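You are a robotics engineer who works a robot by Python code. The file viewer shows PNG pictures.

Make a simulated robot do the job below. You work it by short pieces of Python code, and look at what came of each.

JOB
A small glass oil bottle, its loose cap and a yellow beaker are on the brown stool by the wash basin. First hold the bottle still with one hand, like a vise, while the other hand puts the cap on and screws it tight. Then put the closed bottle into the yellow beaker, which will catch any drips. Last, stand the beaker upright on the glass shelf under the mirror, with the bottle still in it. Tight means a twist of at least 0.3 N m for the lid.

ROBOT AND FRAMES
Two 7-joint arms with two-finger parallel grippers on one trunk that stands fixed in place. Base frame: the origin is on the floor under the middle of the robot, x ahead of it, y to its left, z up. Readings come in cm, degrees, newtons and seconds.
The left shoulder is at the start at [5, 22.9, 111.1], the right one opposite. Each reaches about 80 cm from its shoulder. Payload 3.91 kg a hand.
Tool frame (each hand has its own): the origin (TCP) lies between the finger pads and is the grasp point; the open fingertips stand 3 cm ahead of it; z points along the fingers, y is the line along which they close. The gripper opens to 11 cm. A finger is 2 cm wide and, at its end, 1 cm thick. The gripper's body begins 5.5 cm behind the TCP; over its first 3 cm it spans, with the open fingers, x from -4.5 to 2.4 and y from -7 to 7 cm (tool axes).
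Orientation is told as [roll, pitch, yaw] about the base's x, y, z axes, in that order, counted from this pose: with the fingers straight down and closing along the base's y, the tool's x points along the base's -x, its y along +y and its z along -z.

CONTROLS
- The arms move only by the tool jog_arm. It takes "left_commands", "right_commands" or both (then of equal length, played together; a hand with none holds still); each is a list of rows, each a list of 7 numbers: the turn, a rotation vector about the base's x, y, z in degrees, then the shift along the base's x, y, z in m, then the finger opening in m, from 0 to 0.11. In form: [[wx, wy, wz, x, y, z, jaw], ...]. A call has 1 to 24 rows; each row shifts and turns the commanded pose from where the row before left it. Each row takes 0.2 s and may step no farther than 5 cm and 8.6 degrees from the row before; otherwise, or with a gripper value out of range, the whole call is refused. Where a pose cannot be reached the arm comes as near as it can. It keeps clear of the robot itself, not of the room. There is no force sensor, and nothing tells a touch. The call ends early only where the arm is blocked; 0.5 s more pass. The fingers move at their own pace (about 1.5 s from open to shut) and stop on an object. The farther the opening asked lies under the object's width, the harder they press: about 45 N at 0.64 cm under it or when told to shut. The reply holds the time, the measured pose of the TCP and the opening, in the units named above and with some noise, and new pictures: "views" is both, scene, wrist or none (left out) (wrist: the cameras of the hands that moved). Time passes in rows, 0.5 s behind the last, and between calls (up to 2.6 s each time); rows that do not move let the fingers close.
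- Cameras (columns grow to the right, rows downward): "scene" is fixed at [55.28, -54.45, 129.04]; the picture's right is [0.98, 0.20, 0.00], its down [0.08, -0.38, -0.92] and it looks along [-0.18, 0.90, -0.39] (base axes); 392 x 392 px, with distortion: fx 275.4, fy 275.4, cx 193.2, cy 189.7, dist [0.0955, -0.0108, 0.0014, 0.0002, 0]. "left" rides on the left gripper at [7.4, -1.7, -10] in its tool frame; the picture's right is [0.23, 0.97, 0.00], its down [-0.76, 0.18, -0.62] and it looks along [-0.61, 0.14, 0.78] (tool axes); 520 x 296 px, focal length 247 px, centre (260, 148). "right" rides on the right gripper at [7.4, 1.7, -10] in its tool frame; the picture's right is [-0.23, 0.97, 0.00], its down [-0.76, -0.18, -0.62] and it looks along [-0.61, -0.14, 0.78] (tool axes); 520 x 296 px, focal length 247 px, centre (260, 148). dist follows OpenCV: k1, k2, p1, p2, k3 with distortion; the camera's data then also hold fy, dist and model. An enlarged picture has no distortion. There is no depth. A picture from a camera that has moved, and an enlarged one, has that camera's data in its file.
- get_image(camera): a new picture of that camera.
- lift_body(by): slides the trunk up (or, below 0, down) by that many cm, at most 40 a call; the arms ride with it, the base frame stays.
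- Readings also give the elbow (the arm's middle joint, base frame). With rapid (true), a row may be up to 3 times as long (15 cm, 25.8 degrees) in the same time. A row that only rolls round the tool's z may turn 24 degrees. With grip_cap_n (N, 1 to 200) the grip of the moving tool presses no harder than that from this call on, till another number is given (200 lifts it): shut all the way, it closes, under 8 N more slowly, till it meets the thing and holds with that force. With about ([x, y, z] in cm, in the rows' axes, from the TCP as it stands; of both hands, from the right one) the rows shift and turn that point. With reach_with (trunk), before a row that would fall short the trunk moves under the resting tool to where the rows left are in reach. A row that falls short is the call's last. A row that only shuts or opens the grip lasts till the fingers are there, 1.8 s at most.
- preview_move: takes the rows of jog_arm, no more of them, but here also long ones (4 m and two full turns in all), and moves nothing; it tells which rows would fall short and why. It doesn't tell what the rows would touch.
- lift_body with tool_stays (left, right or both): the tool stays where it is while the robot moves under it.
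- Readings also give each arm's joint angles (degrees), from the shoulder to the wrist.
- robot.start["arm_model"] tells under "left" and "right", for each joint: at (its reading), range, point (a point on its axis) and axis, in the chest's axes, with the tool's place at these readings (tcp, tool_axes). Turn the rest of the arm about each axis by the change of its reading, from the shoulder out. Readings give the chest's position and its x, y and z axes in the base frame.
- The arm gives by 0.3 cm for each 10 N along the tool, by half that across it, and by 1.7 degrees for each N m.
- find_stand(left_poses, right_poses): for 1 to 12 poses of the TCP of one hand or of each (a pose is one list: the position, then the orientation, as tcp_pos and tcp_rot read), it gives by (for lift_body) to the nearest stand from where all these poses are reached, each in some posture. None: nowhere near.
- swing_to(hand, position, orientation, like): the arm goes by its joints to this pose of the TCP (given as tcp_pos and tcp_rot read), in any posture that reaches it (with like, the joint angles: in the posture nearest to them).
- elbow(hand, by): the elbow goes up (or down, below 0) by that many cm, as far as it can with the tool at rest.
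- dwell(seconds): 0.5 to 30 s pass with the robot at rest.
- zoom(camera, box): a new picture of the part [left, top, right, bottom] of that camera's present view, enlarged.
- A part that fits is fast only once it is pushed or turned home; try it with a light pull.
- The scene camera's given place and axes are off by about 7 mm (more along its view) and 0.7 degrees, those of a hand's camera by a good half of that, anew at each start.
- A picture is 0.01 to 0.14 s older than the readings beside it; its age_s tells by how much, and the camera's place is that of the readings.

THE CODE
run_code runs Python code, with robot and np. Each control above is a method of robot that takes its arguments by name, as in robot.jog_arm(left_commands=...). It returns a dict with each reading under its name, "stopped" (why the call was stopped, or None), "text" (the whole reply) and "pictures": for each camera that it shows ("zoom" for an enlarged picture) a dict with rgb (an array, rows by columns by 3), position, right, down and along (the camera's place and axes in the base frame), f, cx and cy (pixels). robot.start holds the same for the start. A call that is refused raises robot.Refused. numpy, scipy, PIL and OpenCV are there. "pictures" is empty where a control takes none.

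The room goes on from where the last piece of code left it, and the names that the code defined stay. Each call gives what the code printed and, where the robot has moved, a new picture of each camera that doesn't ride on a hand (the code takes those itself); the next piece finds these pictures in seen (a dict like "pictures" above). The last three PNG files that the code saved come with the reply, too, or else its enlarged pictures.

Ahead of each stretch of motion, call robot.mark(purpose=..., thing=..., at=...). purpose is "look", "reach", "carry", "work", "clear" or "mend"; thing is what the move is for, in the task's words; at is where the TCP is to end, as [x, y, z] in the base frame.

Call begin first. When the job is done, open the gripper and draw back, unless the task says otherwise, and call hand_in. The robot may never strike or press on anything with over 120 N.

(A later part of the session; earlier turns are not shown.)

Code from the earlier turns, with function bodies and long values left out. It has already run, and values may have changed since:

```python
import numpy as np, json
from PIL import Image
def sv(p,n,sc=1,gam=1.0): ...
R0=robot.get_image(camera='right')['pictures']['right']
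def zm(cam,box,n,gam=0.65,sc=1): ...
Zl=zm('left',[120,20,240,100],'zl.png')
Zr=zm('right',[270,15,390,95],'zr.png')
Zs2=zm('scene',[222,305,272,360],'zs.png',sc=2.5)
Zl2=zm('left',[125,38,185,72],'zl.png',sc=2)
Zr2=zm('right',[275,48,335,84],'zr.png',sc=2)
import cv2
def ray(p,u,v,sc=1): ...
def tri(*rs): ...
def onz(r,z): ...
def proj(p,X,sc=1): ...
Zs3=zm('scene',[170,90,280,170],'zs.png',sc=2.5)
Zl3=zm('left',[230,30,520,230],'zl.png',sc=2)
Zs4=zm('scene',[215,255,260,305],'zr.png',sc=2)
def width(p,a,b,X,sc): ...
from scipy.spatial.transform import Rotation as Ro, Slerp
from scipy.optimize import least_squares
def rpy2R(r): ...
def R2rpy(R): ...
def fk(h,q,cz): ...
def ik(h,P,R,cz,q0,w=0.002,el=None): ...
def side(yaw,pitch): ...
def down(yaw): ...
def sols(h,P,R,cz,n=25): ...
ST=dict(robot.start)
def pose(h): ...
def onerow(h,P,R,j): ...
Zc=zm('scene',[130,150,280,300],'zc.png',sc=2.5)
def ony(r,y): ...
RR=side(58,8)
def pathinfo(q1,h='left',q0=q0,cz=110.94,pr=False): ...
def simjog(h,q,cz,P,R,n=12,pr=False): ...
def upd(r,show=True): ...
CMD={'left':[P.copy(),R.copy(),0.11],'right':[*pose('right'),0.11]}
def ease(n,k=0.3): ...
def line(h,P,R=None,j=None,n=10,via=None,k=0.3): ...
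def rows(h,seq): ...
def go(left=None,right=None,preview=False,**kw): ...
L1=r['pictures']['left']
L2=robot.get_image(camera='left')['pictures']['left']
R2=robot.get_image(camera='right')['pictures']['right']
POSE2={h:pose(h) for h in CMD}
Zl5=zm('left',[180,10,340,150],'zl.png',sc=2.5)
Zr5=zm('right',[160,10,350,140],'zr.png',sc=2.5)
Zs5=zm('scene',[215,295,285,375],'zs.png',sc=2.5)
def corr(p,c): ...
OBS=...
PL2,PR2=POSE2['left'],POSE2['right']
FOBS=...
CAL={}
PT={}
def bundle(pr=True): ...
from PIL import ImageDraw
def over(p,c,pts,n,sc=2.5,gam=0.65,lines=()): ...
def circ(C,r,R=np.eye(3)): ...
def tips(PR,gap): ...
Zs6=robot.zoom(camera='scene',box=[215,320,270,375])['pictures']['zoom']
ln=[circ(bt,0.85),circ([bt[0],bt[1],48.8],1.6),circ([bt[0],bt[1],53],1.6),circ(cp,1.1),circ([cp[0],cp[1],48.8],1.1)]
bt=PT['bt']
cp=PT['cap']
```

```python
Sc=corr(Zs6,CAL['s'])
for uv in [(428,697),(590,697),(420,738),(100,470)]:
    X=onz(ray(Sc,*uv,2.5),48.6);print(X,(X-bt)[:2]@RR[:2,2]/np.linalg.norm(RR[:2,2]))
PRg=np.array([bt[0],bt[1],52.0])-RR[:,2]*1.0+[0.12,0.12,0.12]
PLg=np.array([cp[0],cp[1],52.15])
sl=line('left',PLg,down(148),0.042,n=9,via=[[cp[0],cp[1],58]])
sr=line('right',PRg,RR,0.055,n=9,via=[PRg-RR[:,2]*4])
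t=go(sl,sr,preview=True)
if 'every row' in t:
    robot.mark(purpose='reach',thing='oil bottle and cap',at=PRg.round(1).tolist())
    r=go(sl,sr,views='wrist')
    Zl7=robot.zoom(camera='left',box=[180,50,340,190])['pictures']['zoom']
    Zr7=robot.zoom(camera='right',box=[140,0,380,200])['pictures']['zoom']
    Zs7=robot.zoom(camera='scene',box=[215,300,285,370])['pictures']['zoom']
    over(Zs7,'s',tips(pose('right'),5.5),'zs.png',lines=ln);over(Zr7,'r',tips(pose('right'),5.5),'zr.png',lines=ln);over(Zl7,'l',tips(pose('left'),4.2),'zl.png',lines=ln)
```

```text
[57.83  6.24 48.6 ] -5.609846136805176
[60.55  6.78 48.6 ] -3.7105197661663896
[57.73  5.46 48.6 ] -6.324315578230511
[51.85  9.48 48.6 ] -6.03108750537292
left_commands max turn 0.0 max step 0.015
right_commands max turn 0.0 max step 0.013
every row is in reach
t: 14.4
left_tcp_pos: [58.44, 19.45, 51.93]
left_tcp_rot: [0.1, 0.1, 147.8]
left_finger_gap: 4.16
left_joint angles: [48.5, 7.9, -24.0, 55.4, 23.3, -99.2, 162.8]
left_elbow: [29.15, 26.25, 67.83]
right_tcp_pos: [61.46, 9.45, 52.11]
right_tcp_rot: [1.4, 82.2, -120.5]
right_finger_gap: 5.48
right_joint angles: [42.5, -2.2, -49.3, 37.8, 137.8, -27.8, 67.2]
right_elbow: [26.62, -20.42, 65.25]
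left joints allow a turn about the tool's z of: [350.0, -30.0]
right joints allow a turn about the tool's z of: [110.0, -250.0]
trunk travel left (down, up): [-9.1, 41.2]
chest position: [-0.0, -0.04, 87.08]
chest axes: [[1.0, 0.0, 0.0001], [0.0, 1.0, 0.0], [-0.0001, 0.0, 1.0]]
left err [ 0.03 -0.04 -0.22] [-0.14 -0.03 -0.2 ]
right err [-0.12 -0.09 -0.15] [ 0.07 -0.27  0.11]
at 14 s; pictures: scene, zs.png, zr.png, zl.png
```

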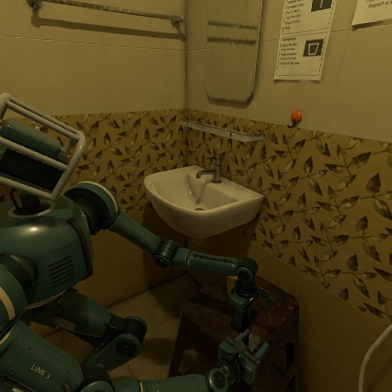

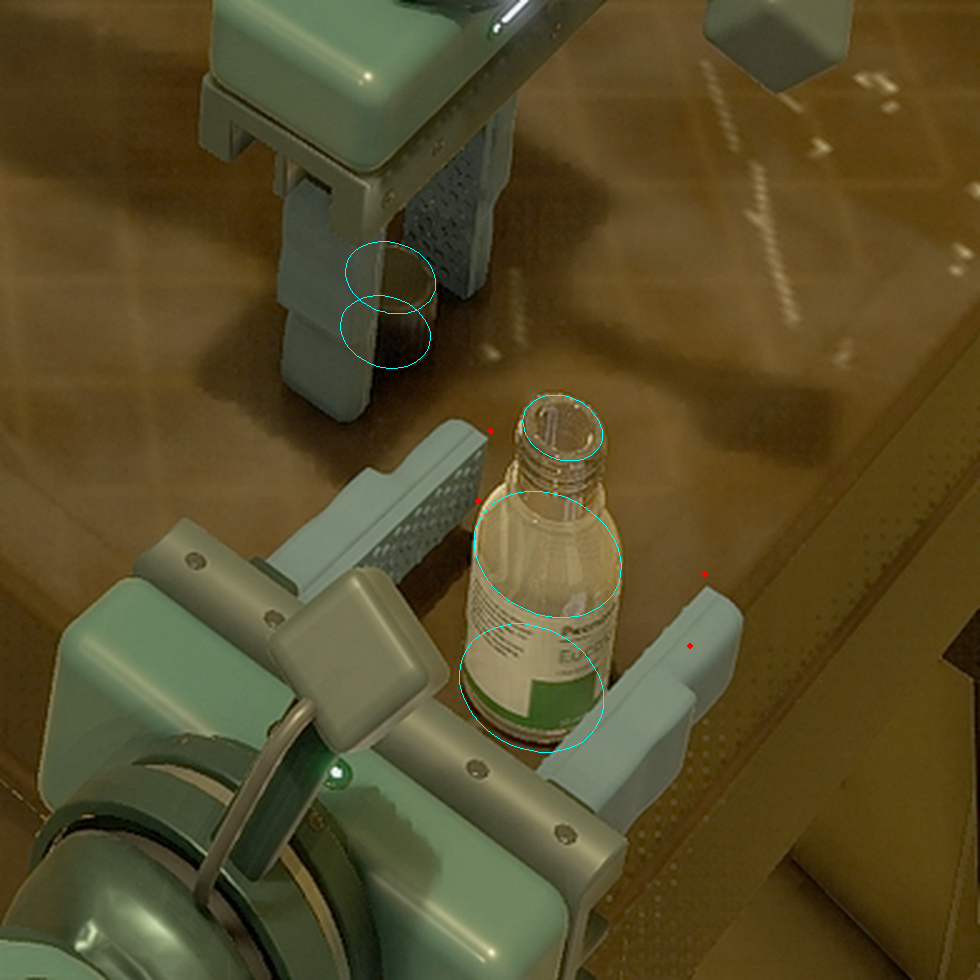

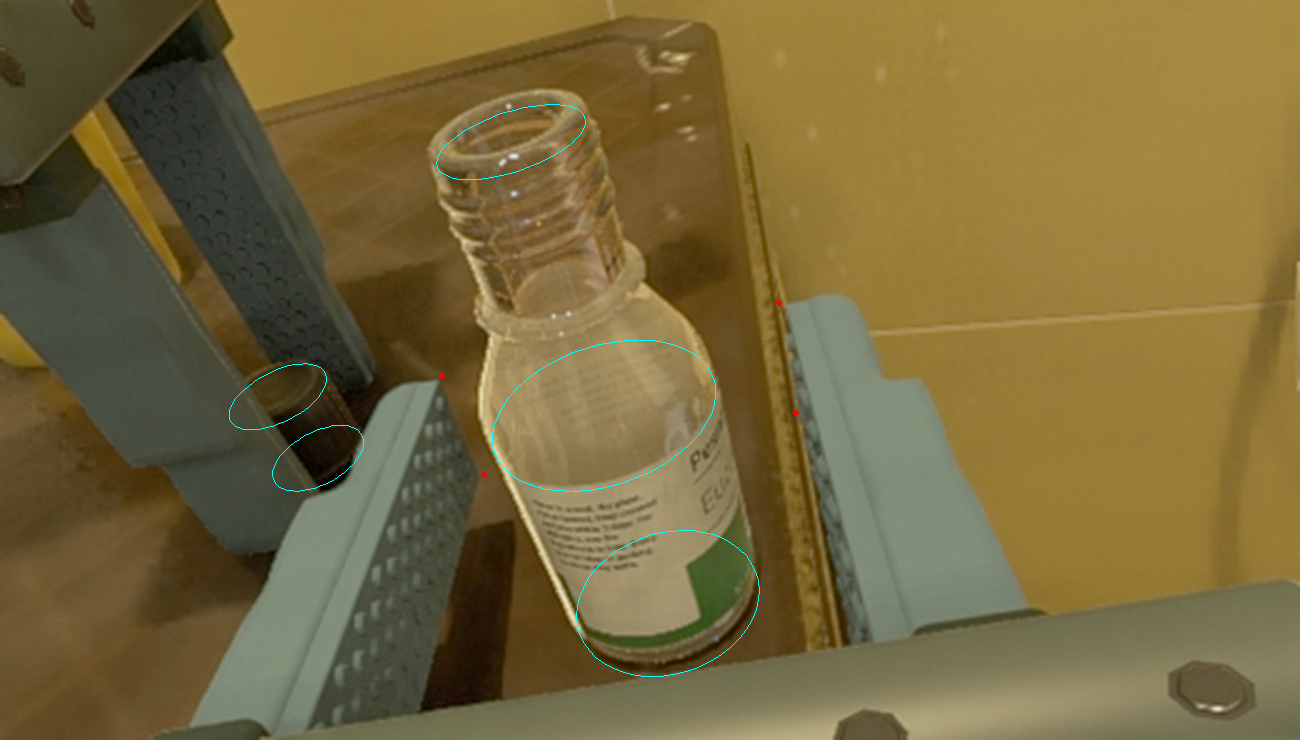

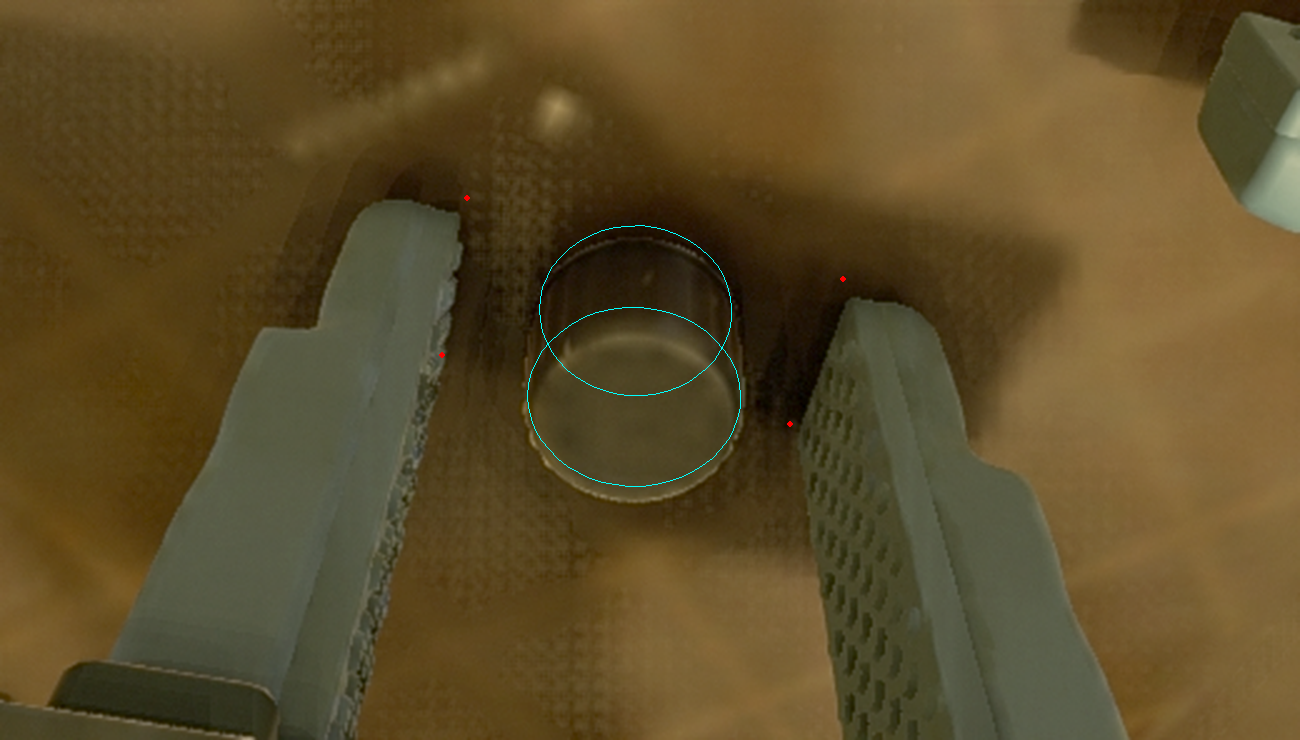

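```python
robot.mark(purpose='reach',thing='oil bottle and cap',at=PRg.round(1).tolist())
pl=CMD['left'][0]+[0,0,0.12]
sl=[(pl,down(148),0.042),(pl,down(148),0.0)]
sr=[(PRg,RR,0.0),(PRg,RR,0.0)]
r=go(sl,sr,views='none')
def z3(bl=[180,50,340,190],br=[140,0,380,200],bs=[215,300,285,370]):
    return [robot.zoom(camera=c,box=b)['pictures']['zoom'] for c,b in (('left',bl),('right',br),('scene',bs))]
Zl8,Zr8,Zs8=z3()
over(Zs8,'s',[],'zs.png',lines=ln);over(Zr8,'r',[],'zr.png',lines=ln);over(Zl8,'l',tips(pose('left'),ST['left_finger_gap']),'zl.png',lines=ln)
```

```text
t: 15.3
left_tcp_pos: [58.28, 19.51, 52.07]
left_tcp_rot: [0.1, 0.1, 147.8]
left_finger_gap: 2.24
left_joint angles: [48.3, 8.1, -23.9, 55.9, 23.3, -99.5, 162.9]
left_elbow: [29.37, 26.28, 67.93]
right_tcp_pos: [61.47, 9.45, 52.13]
right_tcp_rot: [1.6, 82.2, -120.6]
right_finger_gap: 3.05
right_joint angles: [42.5, -2.1, -49.3, 37.9, 137.8, -27.7, 67.3]
right_elbow: [26.62, -20.42, 65.25]
left joints allow a turn about the tool's z of: [350.0, -30.0]
right joints allow a turn about the tool's z of: [110.0, -250.0]
trunk travel left (down, up): [-9.1, 41.2]
chest position: [-0.0, -0.04, 87.08]
chest axes: [[1.0, 0.0, 0.0], [0.0, 1.0, 0.0], [0.0, 0.0, 1.0]]
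left err [-0.13  0.02 -0.2 ] [-0.14 -0.03 -0.2 ]
right err [-0.11 -0.09 -0.13] [ 0.06 -0.29 -0.18]
at 15 s; pictures: scene, zs.png, zr.png, zl.png
```

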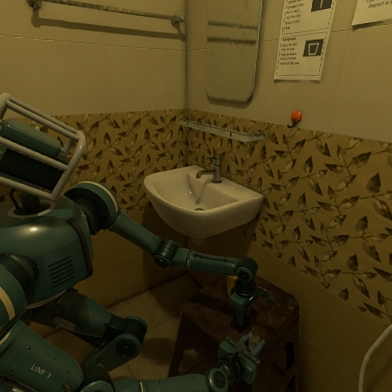

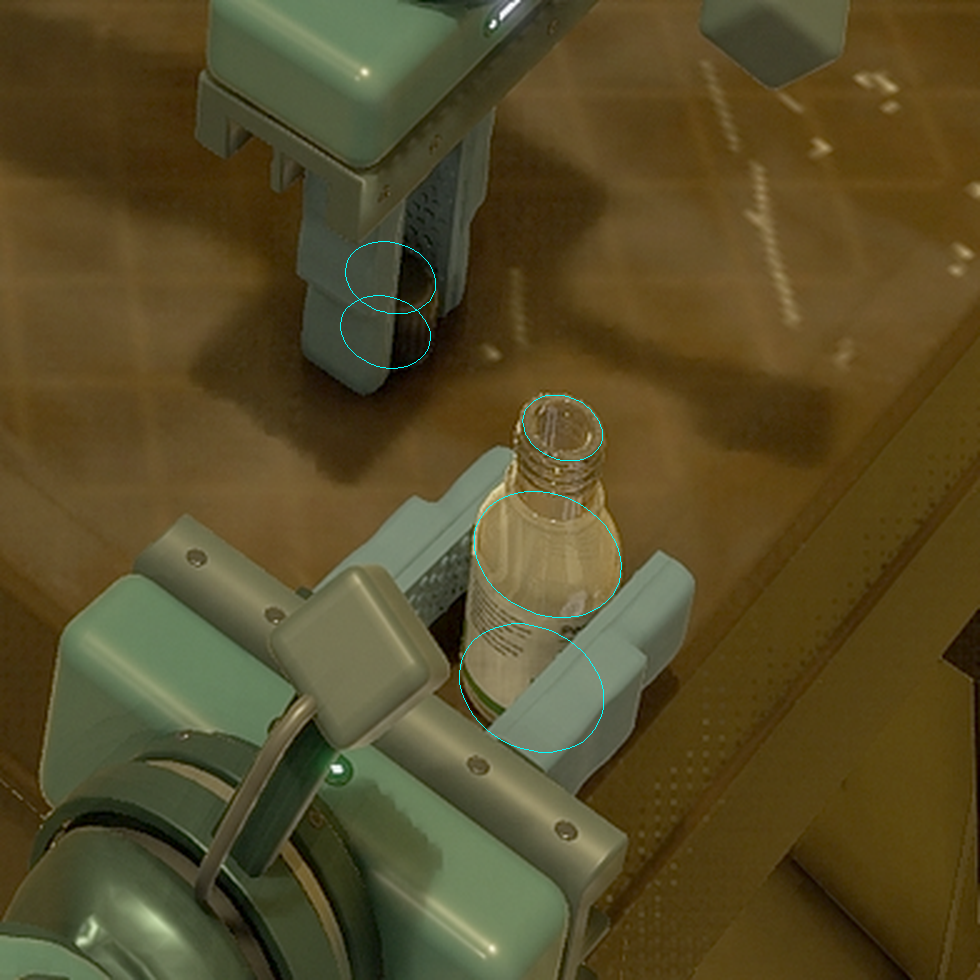

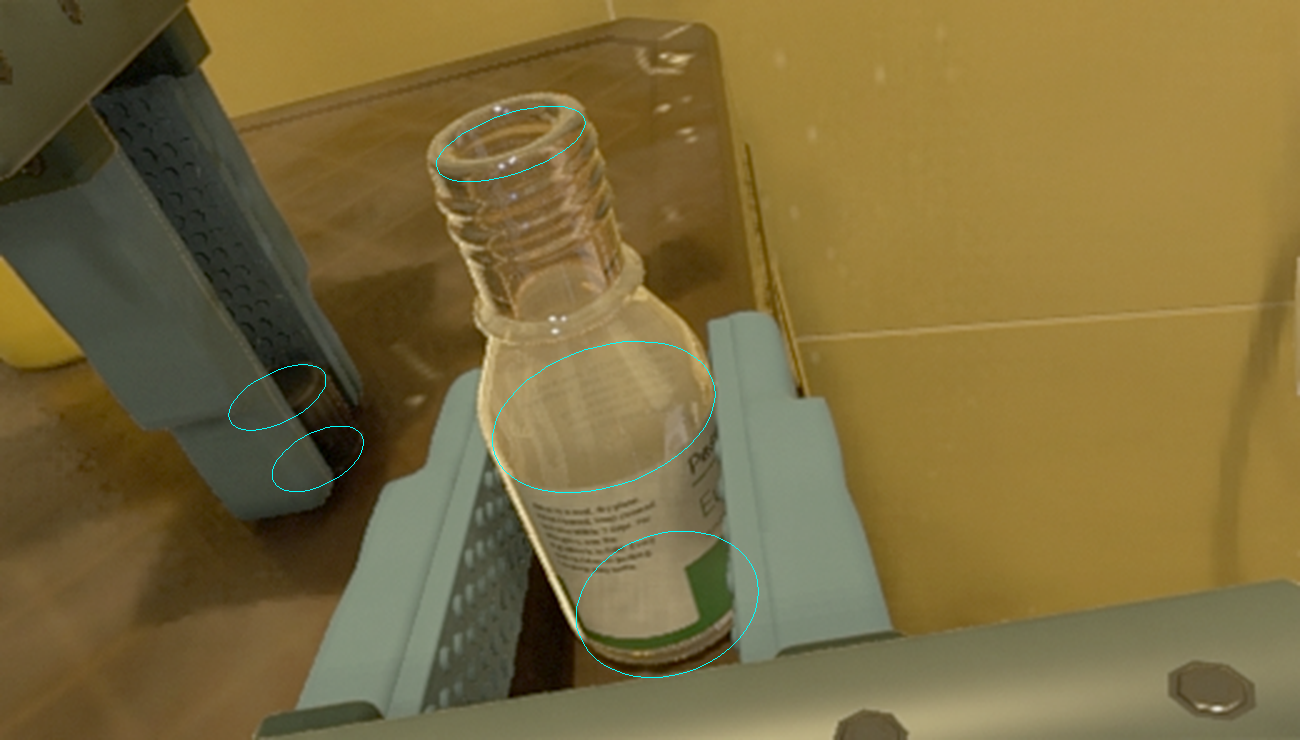

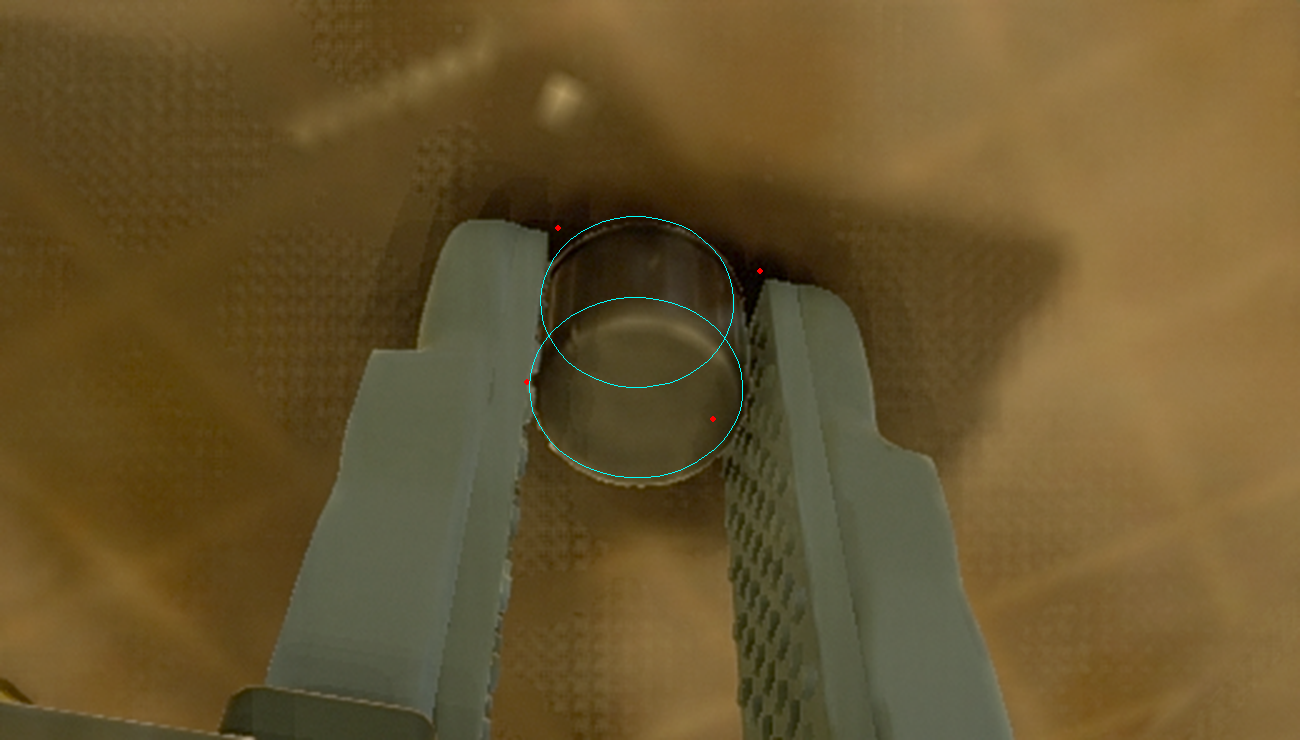

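```python
YAW=144
Pa=np.array([bt[0]+0.05,bt[1],60.9])
sl=line('left',Pa,down(YAW),0.0,n=11,via=[[58.4,19.5,62],[59.5,16.5,62.5]])
t=go(sl,preview=True)
if 'every row' in t:
    robot.mark(purpose='carry',thing='cap',at=[62.0,10.3,59.3])
    r=go(sl,views='none')
    Zl9,Zr9,Zs9=z3(bl=[200,70,320,170],br=[150,0,330,100],bs=[230,305,280,355])
    def capl():
        P,R=pose('left');return [circ(P+R@[0,0,3.25],1.13,R),circ(P+R@[0,0,1.45],1.13,R),circ(bt,0.87)]
    over(Zs9,'s',[],'zs.png',lines=capl());over(Zr9,'r',[],'zr.png',lines=capl());over(Zl9,'l',[],'zl.png',lines=capl())
```

```text
left_commands max turn 0.5 max step 0.022
every row is in reach
t: 17.9
left_tcp_pos: [62.0, 9.97, 60.72]
left_tcp_rot: [-0.3, 0.1, 143.8]
left_finger_gap: 2.24
left_joint angles: [64.9, -4.3, -26.7, 39.4, 22.4, -101.1, 164.2]
left_elbow: [33.58, 19.55, 75.58]
right_tcp_pos: [61.46, 9.45, 52.13]
right_tcp_rot: [1.4, 82.3, -120.7]
right_finger_gap: 3.05
right_joint angles: [42.5, -2.1, -49.3, 37.9, 137.8, -27.8, 67.3]
right_elbow: [26.62, -20.42, 65.25]
left joints allow a turn about the tool's z of: [340.0, -10.0]
trunk travel left (down, up): [-9.1, 41.2]
chest position: [-0.0, -0.04, 87.08]
chest axes: [[1.0, 0.0, 0.0], [0.0, 1.0, 0.0001], [0.0, -0.0001, 1.0]]
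left err [-0.04 -0.29 -0.18] [ 0.18 -0.26 -0.2 ]
at 18 s; pictures: scene, zs.png, zr.png, zl.png
```

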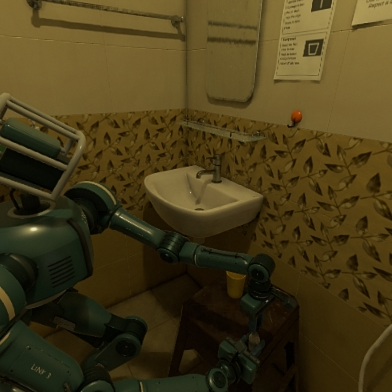

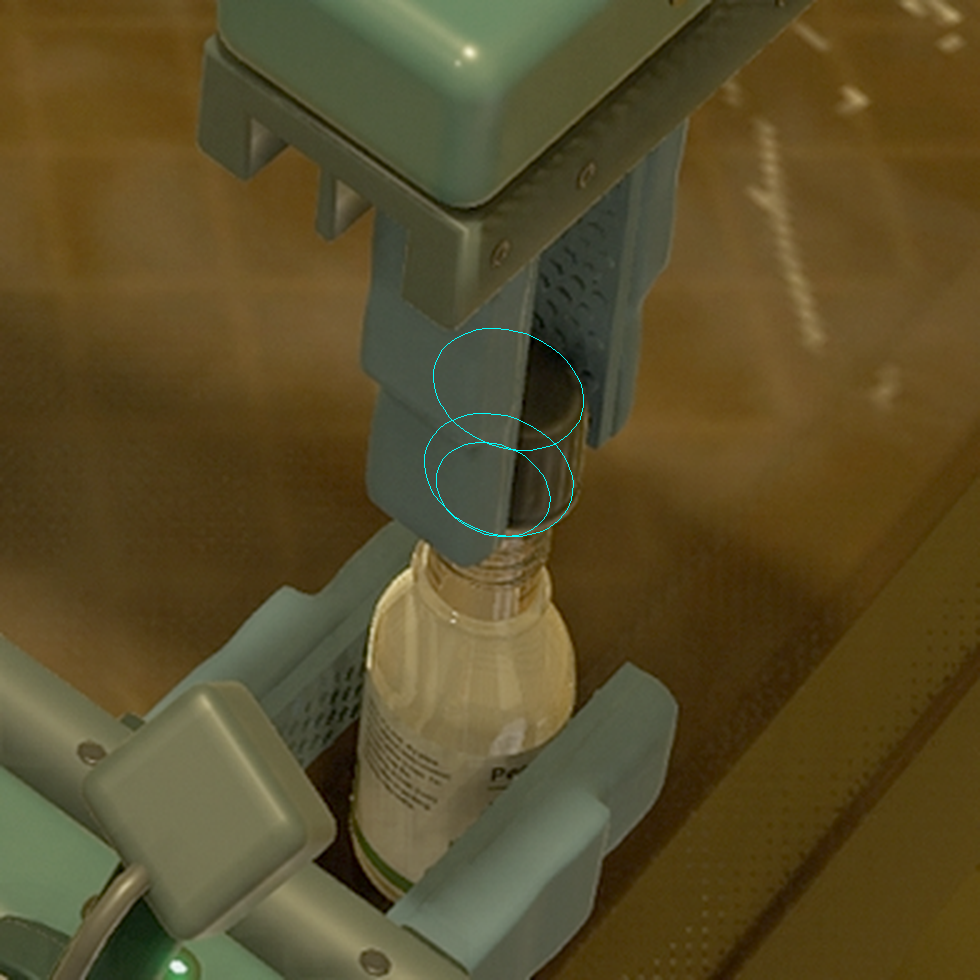

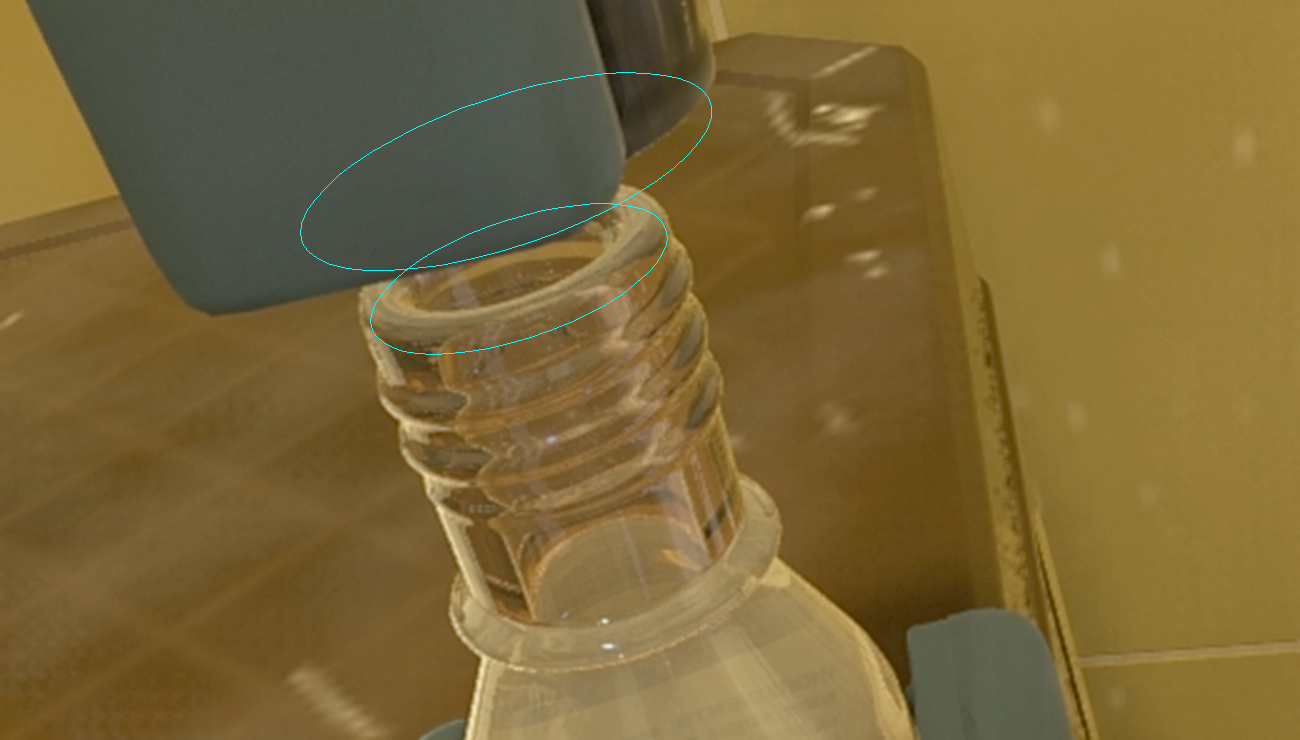

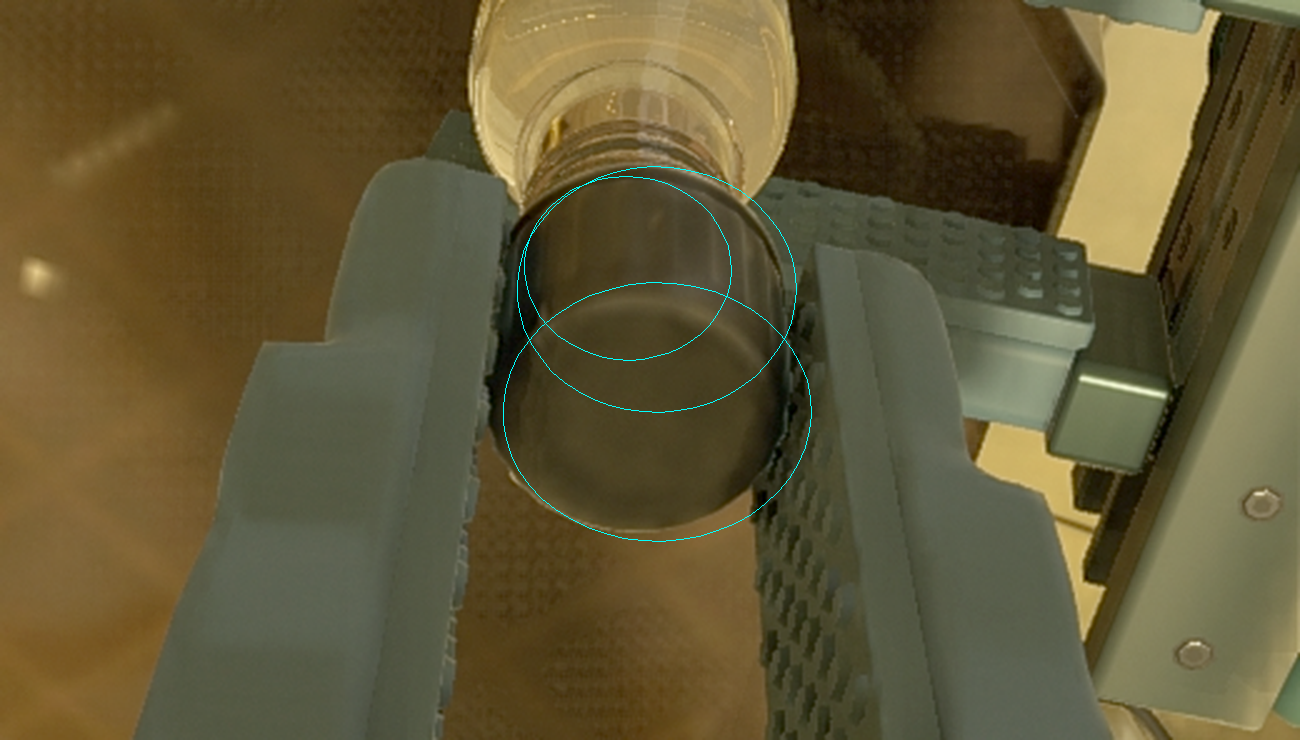

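```python
def camA(p): return np.column_stack([p['right'],p['down'],p['along']])
MT={}
for h,p,sy in (('left',L2,-1),('right',R2,1)):
    a=np.array([-7.4,-1.7*sy,9.7]);a=POSE2[h][1].T@p['along']
    rt=np.cross(a,[0,0,1.]);rt/=np.linalg.norm(rt);dn=np.cross(a,rt)
    MT[h]=(np.array([7.4,1.7*sy,-10]),POSE2[h][1].T@camA(p));print(h,POSE2[h][1].T@(p['position']-POSE2[h][0]),MT[h][1].round(3).T)
def toolof(p,h):
    R=camA(p)@MT[h][1].T;return p['position']-R@MT[h][0],R
PLn,RLn=toolof(Zl9,'left');print(PLn,R2rpy(RLn),toolof(Zr9,'right')[0])
def cres(p,c,uv,C,r,R=np.eye(3),sc=2.5):
    q=corr(p,CAL[c]);a=np.linspace(0,2*np.pi,721)
    X=np.array(C)+r*(np.outer(np.cos(a),R[:,0])+np.outer(np.sin(a),R[:,1]));d=X-q['position'];z=d@q['along']
    U=(np.c_[q['cx']+q['f']*(d@q['right'])/z,q['cy']+q['f']*(d@q['down'])/z]+0.5)*sc-0.5
    return [cv2.pointPolygonTest(U.astype(np.float32).reshape(-1,1,2),(float(u),float(v)),True)/sc/q['f']*z.mean() for u,v in uv]
def f(x):
    C=PLn+RLn@[x[0],x[1],x[2]]
    e=cres(Zl9,'l',[(520,222),(580,178),(640,167),(720,186),(770,237)],C,x[3],RLn)
    e+=cres(Zl9,'l',[(512,472),(560,513),(630,531),(700,518),(750,485),(490,400)],C+[0,0,1.68],x[3],RLn)
    e+=cres(Zr9,'r',[(630,156),(670,130),(700,102),(715,72)],C,x[3],RLn)
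    e+=cres(Zs9,'s',[(515,531),(550,524),(577,495)],C,x[3],RLn)
    return np.r_[e,(x[3]-1.13)*0.3]
s=least_squares(f,[0,0,3.2,1.13],diff_step=None,x_scale=1,jac=lambda x:np.array([(f(x+d)-f(x-d))/0.02 for d in np.eye(4)*0.01]).T);print('cap in tool',s.x.round(3),s.fun.round(2));capT=s.x
capW=PLn+RLn@s.x[:3];print('cap bottom',capW)
def g(x):
    e=cres(Zl9,'l',[(517,170),(545,100),(630,60),(715,100),(746,170)],[x[0],x[1],x[2]],x[3])
    e+=cres(Zr9,'r',[(450,610),(480,650),(560,671),(680,645),(760,585),(782,530),(765,490)],[x[0],x[1],x[2]],x[3])
    e+=cres(Zr9,'r',[(360,300),(620,185),(660,207)],[x[0],x[1],x[4]],x[5])
    e+=cres(Zs9,'s',[(412,560),(551,600),(480,636)],[x[0],x[1],x[2]],x[3])
    return np.r_[e,(x[5]-0.88)*0.3]
s=least_squares(g,[62,10.26,54.9,1.1,56.85,0.88],jac=lambda x:np.array([(g(x+d)-g(x-d))/0.02 for d in np.eye(6)*0.01]).T);print('neck',s.x.round(3),s.fun.round(2));neck=s.x
print('offset cap-neck',capW[:2]-neck[:2])
```

```text
left [  7.38929126  -1.69403801 -10.0100904 ] [[ 0.23   0.973  0.001]
 [-0.76   0.18  -0.624]
 [-0.607  0.143  0.781]]
right [ 7.22951606  1.81277743 -9.91667462] [[-0.228  0.974  0.001]
 [-0.76  -0.177 -0.625]
 [-0.608 -0.144  0.78 ]]
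[62.02022748 10.13321033 60.7455218 ] [-2.10533155e-01  1.36847477e-01  1.43727612e+02] [61.56041566  9.26627125 52.03899192]
cap in tool [0.142 0.007 3.151 1.115] [-0.03  0.    0.02  0.   -0.01 -0.01 -0.02 -0.01  0.01  0.04  0.02  0.02
  0.02  0.02  0.01 -0.07 -0.03  0.02 -0.  ]
cap bottom [62.14406544 10.04867179 57.59458653]
neck [61.976 10.25  54.949  1.077 56.948  0.877] [ 0.02  0.03 -0.    0.05  0.03 -0.03  0.02 -0.01 -0.03 -0.02 -0.01 -0.04
  0.   -0.   -0.   -0.01 -0.01 -0.02 -0.  ]
offset cap-neck [ 0.16761602 -0.20105204]
at 18 s; pictures: none, as the robot has not moved
```

```python
PR2c=toolof(R2,'right');PL2c=toolof(L2,'left')
FOBS=[(c,p,u,v,sc,(PR2c if PP is PR2 else PL2c),sx,sy,gap) for c,p,u,v,sc,PP,sx,sy,gap in FOBS]
bundle(False)
J=lambda f,n:(lambda x:np.array([(np.array(f(x+d))-np.array(f(x-d)))/0.02 for d in np.eye(n)*0.01]).T)
s=least_squares(f,[0,0,3.2,1.13],jac=J(f,4));print('cap in tool',s.x.round(3),s.fun.round(2));capT=s.x
capW=PLn+RLn@s.x[:3];print('cap bottom',capW)
s=least_squares(g,[62,10.26,54.9,1.1,56.85,0.88],jac=J(g,6));print('neck',s.x.round(3),s.fun.round(2));neck=s.x
print('offset cap-neck',capW[:2]-neck[:2],'cmd',CMD['left'][0],'actual',PLn)
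ln2=[circ(capW,capT[3],RLn),circ(capW+[0,0,1.68],capT[3],RLn),circ(neck[:3],neck[3]),circ([*neck[:2],neck[4]],neck[5]),circ([*neck[:2],53],1.62)]
over(Zs9,'s',[],'zs.png',lines=ln2);over(Zr9,'r',[],'zr.png',lines=ln2);over(Zl9,'l',[],'zl.png',lines=ln2)
```

```text
cost 11.088300091061102 finger [-0.03  0.08  0.02]
{'s': [0.29, 0.16, -0.46, -0.11, 0.27, -0.04], 'l': [0.1, -0.09, 0.12, 0.01, -0.11, 0.04], 'r': [0.54, 0.15, -0.11, -0.49, -0.23, -0.21]}
{'basin': [63.97, 56.2, 81.25], 'bk': [55.19, 32.71, 58.56], 'bt': [62.08, 10.22, 56.74], 'cap': [58.45, 19.47, 50.52], 'post': [48.99, 55.76, 105.96], 'shelf': [54.86, 48.94, 105.73], 'sp': [61.05, 19.38, 48.7], 'tap': [42.38, 71.17, 93.8]}
cap in tool [0.143 0.023 3.242 1.16 ] [ 0.    0.05  0.07  0.06  0.04 -0.02 -0.03 -0.03  0.    0.04  0.03  0.01
 -0.01 -0.03 -0.07 -0.05 -0.05 -0.04  0.01]
cap bottom [62.13533019 10.03557088 57.503894  ]
neck [62.059 10.201 54.856  1.066 56.844  0.89 ] [-0.02  0.07  0.08  0.1   0.01 -0.02  0.02 -0.02 -0.06 -0.05 -0.05 -0.06
  0.02 -0.01 -0.01 -0.01 -0.03 -0.01  0.  ]
offset cap-neck [ 0.07621172 -0.16580563] cmd [62.03734888 10.25720951 60.9       ] actual [62.02022748 10.13321033 60.7455218 ]
at 18 s; pictures: zs.png, zr.png, zl.png
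```

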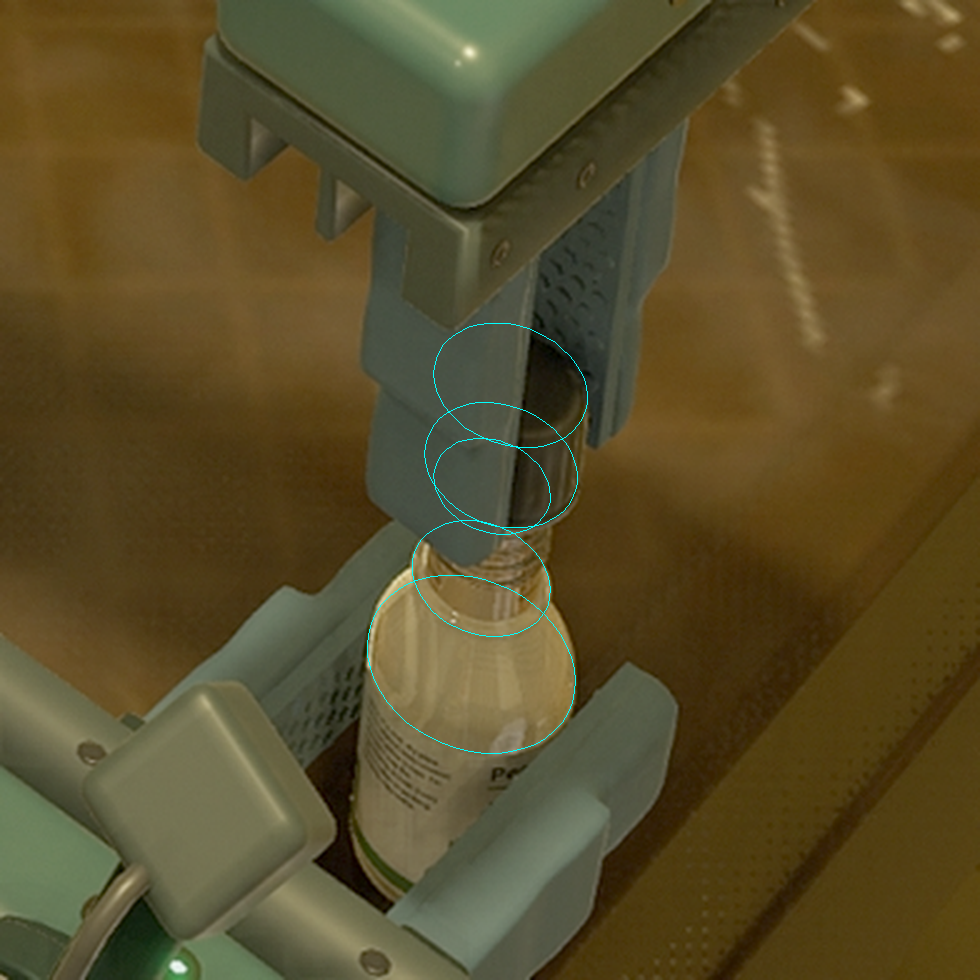

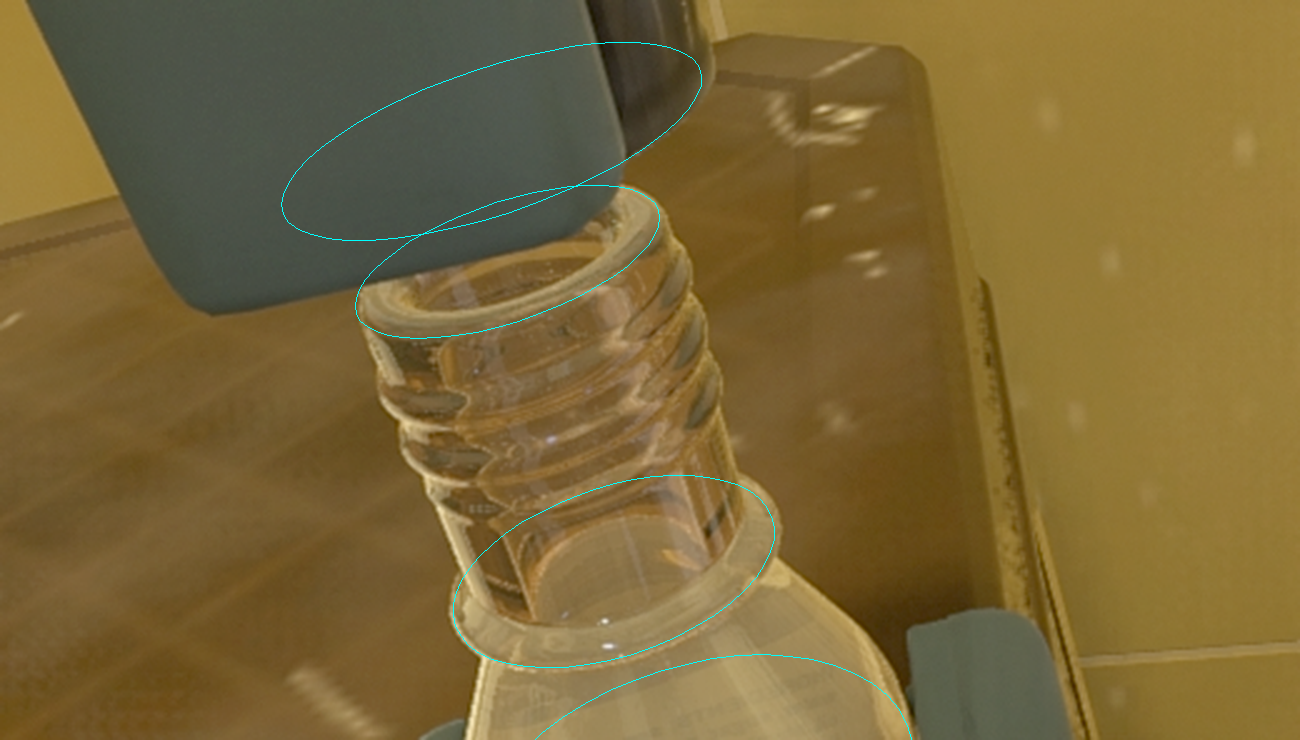

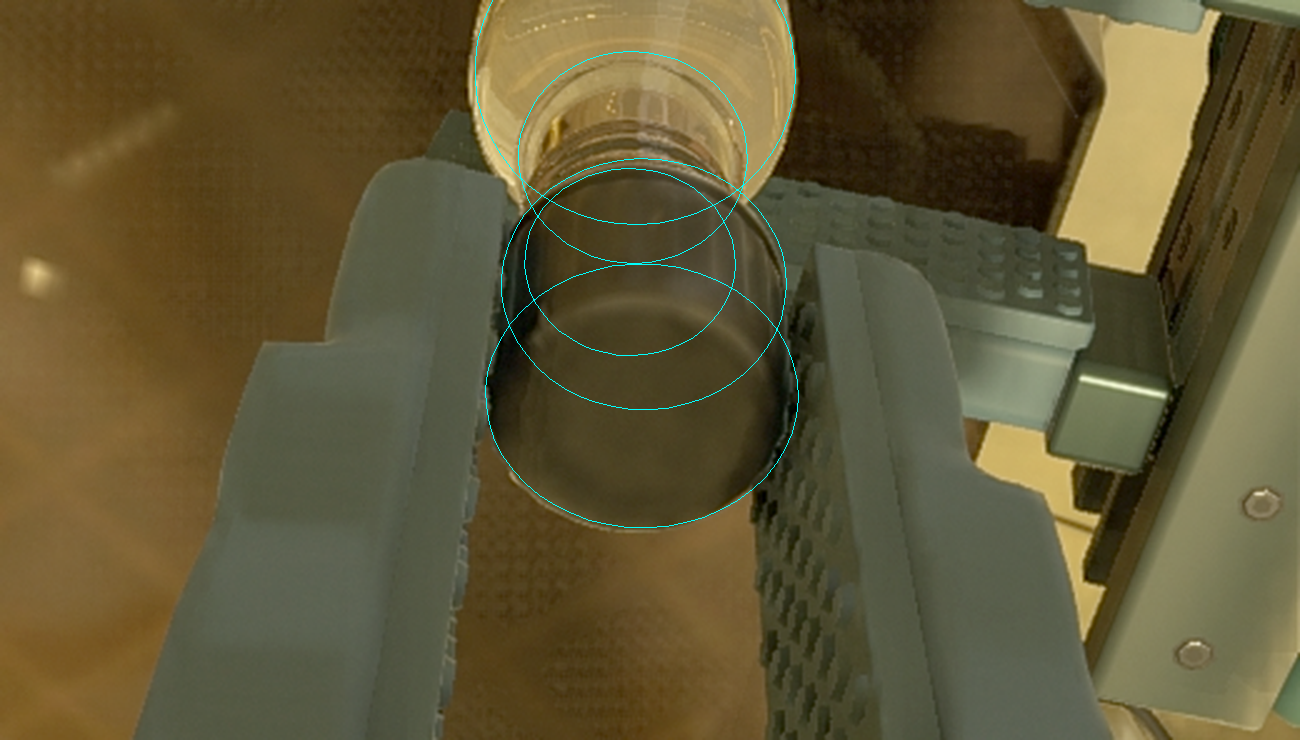

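```python
P0=CMD['left'][0].copy();R0c=CMD['left'][1]
P1=P0+[-0.15,0.19,0]
sl=[(P1+[0,0,-0.1],R0c,0),(P1+[0,0,-0.2],R0c,0),(P1+[0,0,-0.35],R0c,0),(P1+[0,0,-0.6],R0c,0),(P1+[0,0,-0.9],R0c,0),(P1+[0,0,-1.2],R0c,0),(P1+[0,0,-1.45],R0c,0)]
robot.mark(purpose='carry',thing='cap',at=[61.9,10.4,59.0])
r=go(sl,views='none')
def look():
    global Zl9,Zr9,Zs9
    Zl9,Zr9,Zs9=z3(bl=[200,70,320,170],br=[130,0,370,190],bs=[230,305,280,355])
    P,R=toolof(Zl9,'left');print('left by cam',P.round(2),R2rpy(R).round(2),'err',(P-CMD['left'][0]).round(2),'right by cam',toolof(Zr9,'right')[0].round(2))
    sv(Zs9,'zs.png',2,0.6);sv(Zr9,'zr.png',2.2,0.6);sv(Zl9,'zl.png',2.2,0.55)
look()
```

```text
t: 19.6
left_tcp_pos: [61.92, 10.44, 60.16]
left_tcp_rot: [0.0, 0.3, 143.8]
left_finger_gap: 2.24
left_joint angles: [64.2, -3.9, -26.4, 39.3, 22.3, -100.3, 163.6]
left_elbow: [33.92, 19.83, 75.27]
right_tcp_pos: [61.48, 9.43, 52.12]
right_tcp_rot: [-1.1, 82.2, -123.1]
right_finger_gap: 3.05
right_joint angles: [42.6, -2.3, -49.1, 37.4, 138.0, -28.0, 67.2]
right_elbow: [26.91, -20.16, 65.22]
left joints allow a turn about the tool's z of: [340.0, -10.0]
trunk travel left (down, up): [-9.1, 41.2]
chest position: [0.03, -0.09, 87.1]
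chest axes: [[1.0, 0.0, 0.0011], [0.0, 1.0, 0.0001], [-0.0011, -0.0001, 1.0]]
left err [ 0.03 -0.01  0.71] [-0.18 -0.24 -0.2 ]
left by cam [61.92 10.55 60.11] [-1.4000e-01  3.1000e-01  1.4356e+02] err [0.03 0.1  0.66] right by cam [61.49  9.27 52.02]
at 20 s; pictures: scene, zs.png, zr.png, zl.png
```

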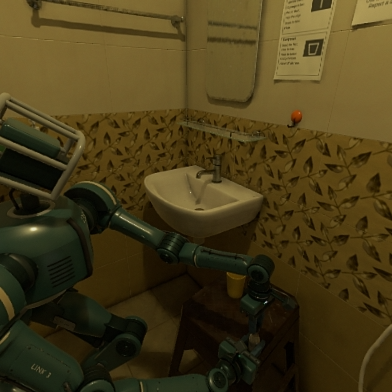

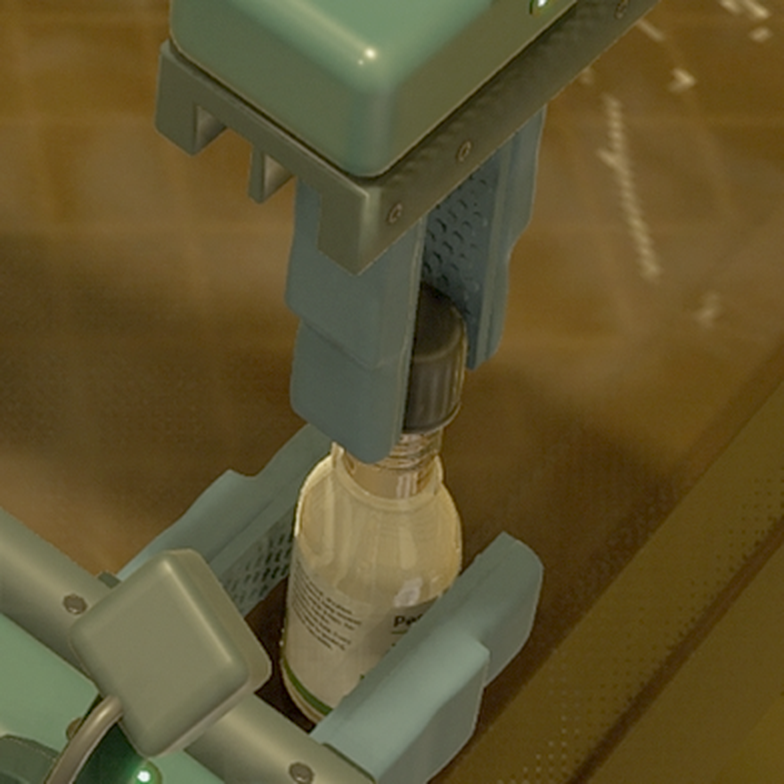

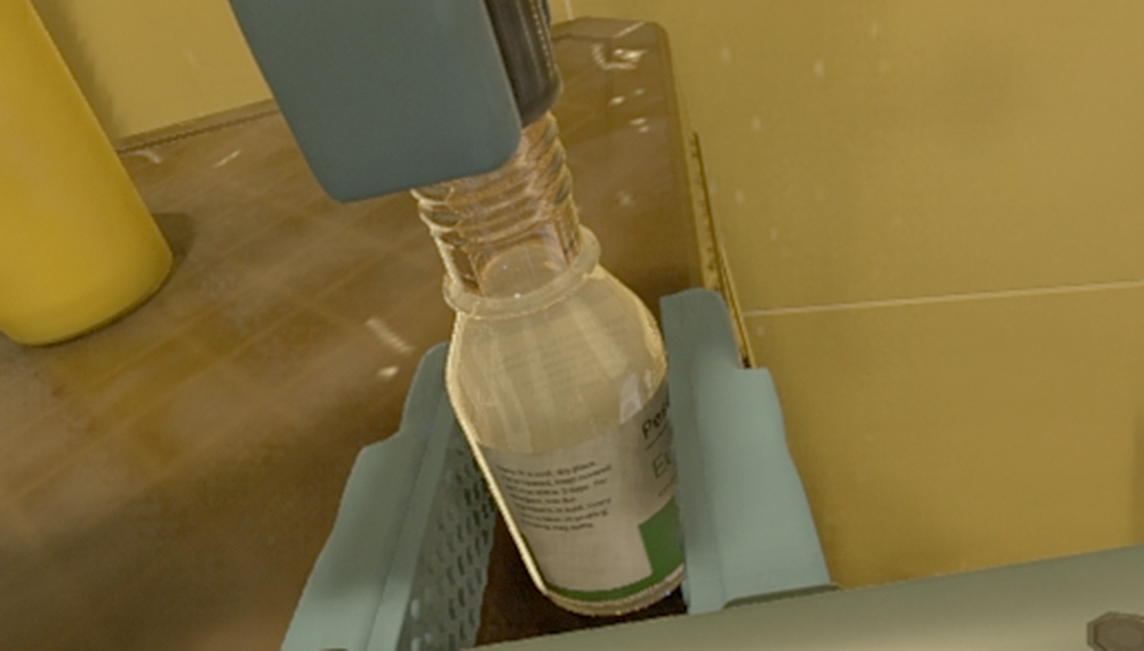

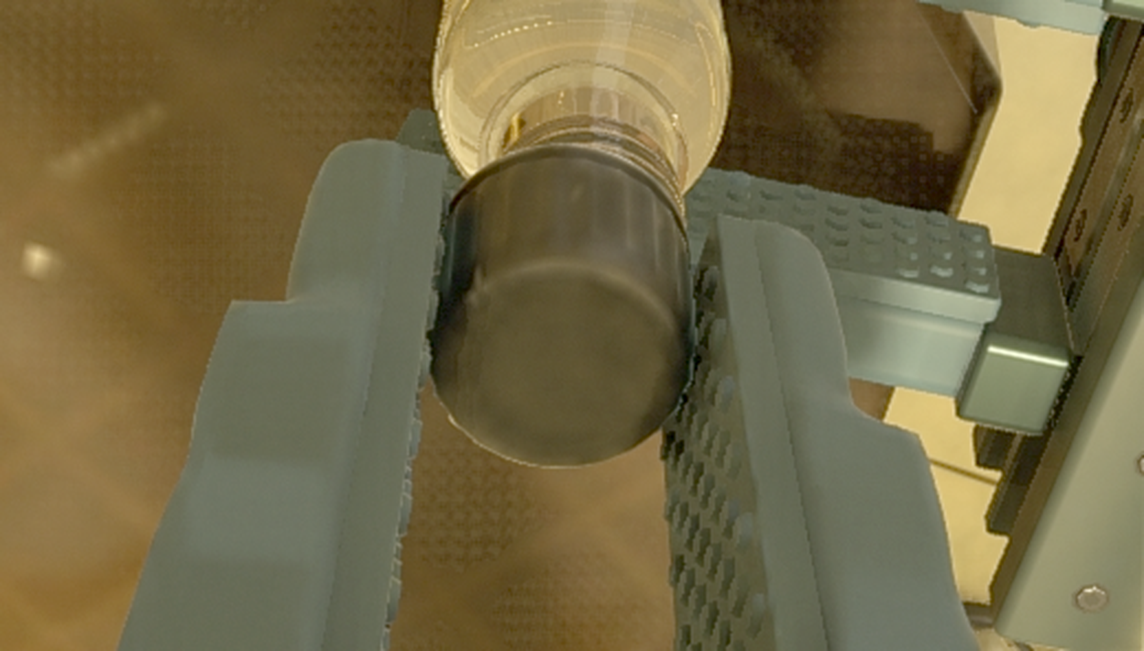

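```python
CAL.update({k:np.array(v) for k,v in {'s': [0.15, 0.13, -0.29, -0.11, 0.35, 0.0], 'l': [0.11, -0.09, 0.28, 0.03, -0.16, 0.09], 'r': [0.38, 0.09, -0.12, -0.5, -0.15, -0.12]}.items()})
Zl10,Zr10,Zs10=z3(bl=[215,70,305,160],br=[180,0,300,100],bs=[240,318,270,348])
PLn,RLn=toolof(Zl10,'left');capW=PLn+RLn@[0.142,0.007,3.151]
neck=np.array([61.976,10.25,54.949,1.077,56.948,0.877]);print(capW,PLn)
ln2=[circ(capW,1.115,RLn),circ(capW+[0,0,1.68],1.115,RLn),circ(neck[:3],neck[3]),circ([*neck[:2],53],1.65)]
over(Zs10,'s',[],'zs.png',lines=ln2);over(Zr10,'r',[],'zr.png',3,lines=ln2);over(Zl10,'l',[],'zl.png',3,lines=ln2)
```

```text
[62.04393539 10.45192499 56.96449208] [61.91549802 10.54569828 60.11478622]
at 20 s; pictures: zs.png, zr.png, zl.png
```

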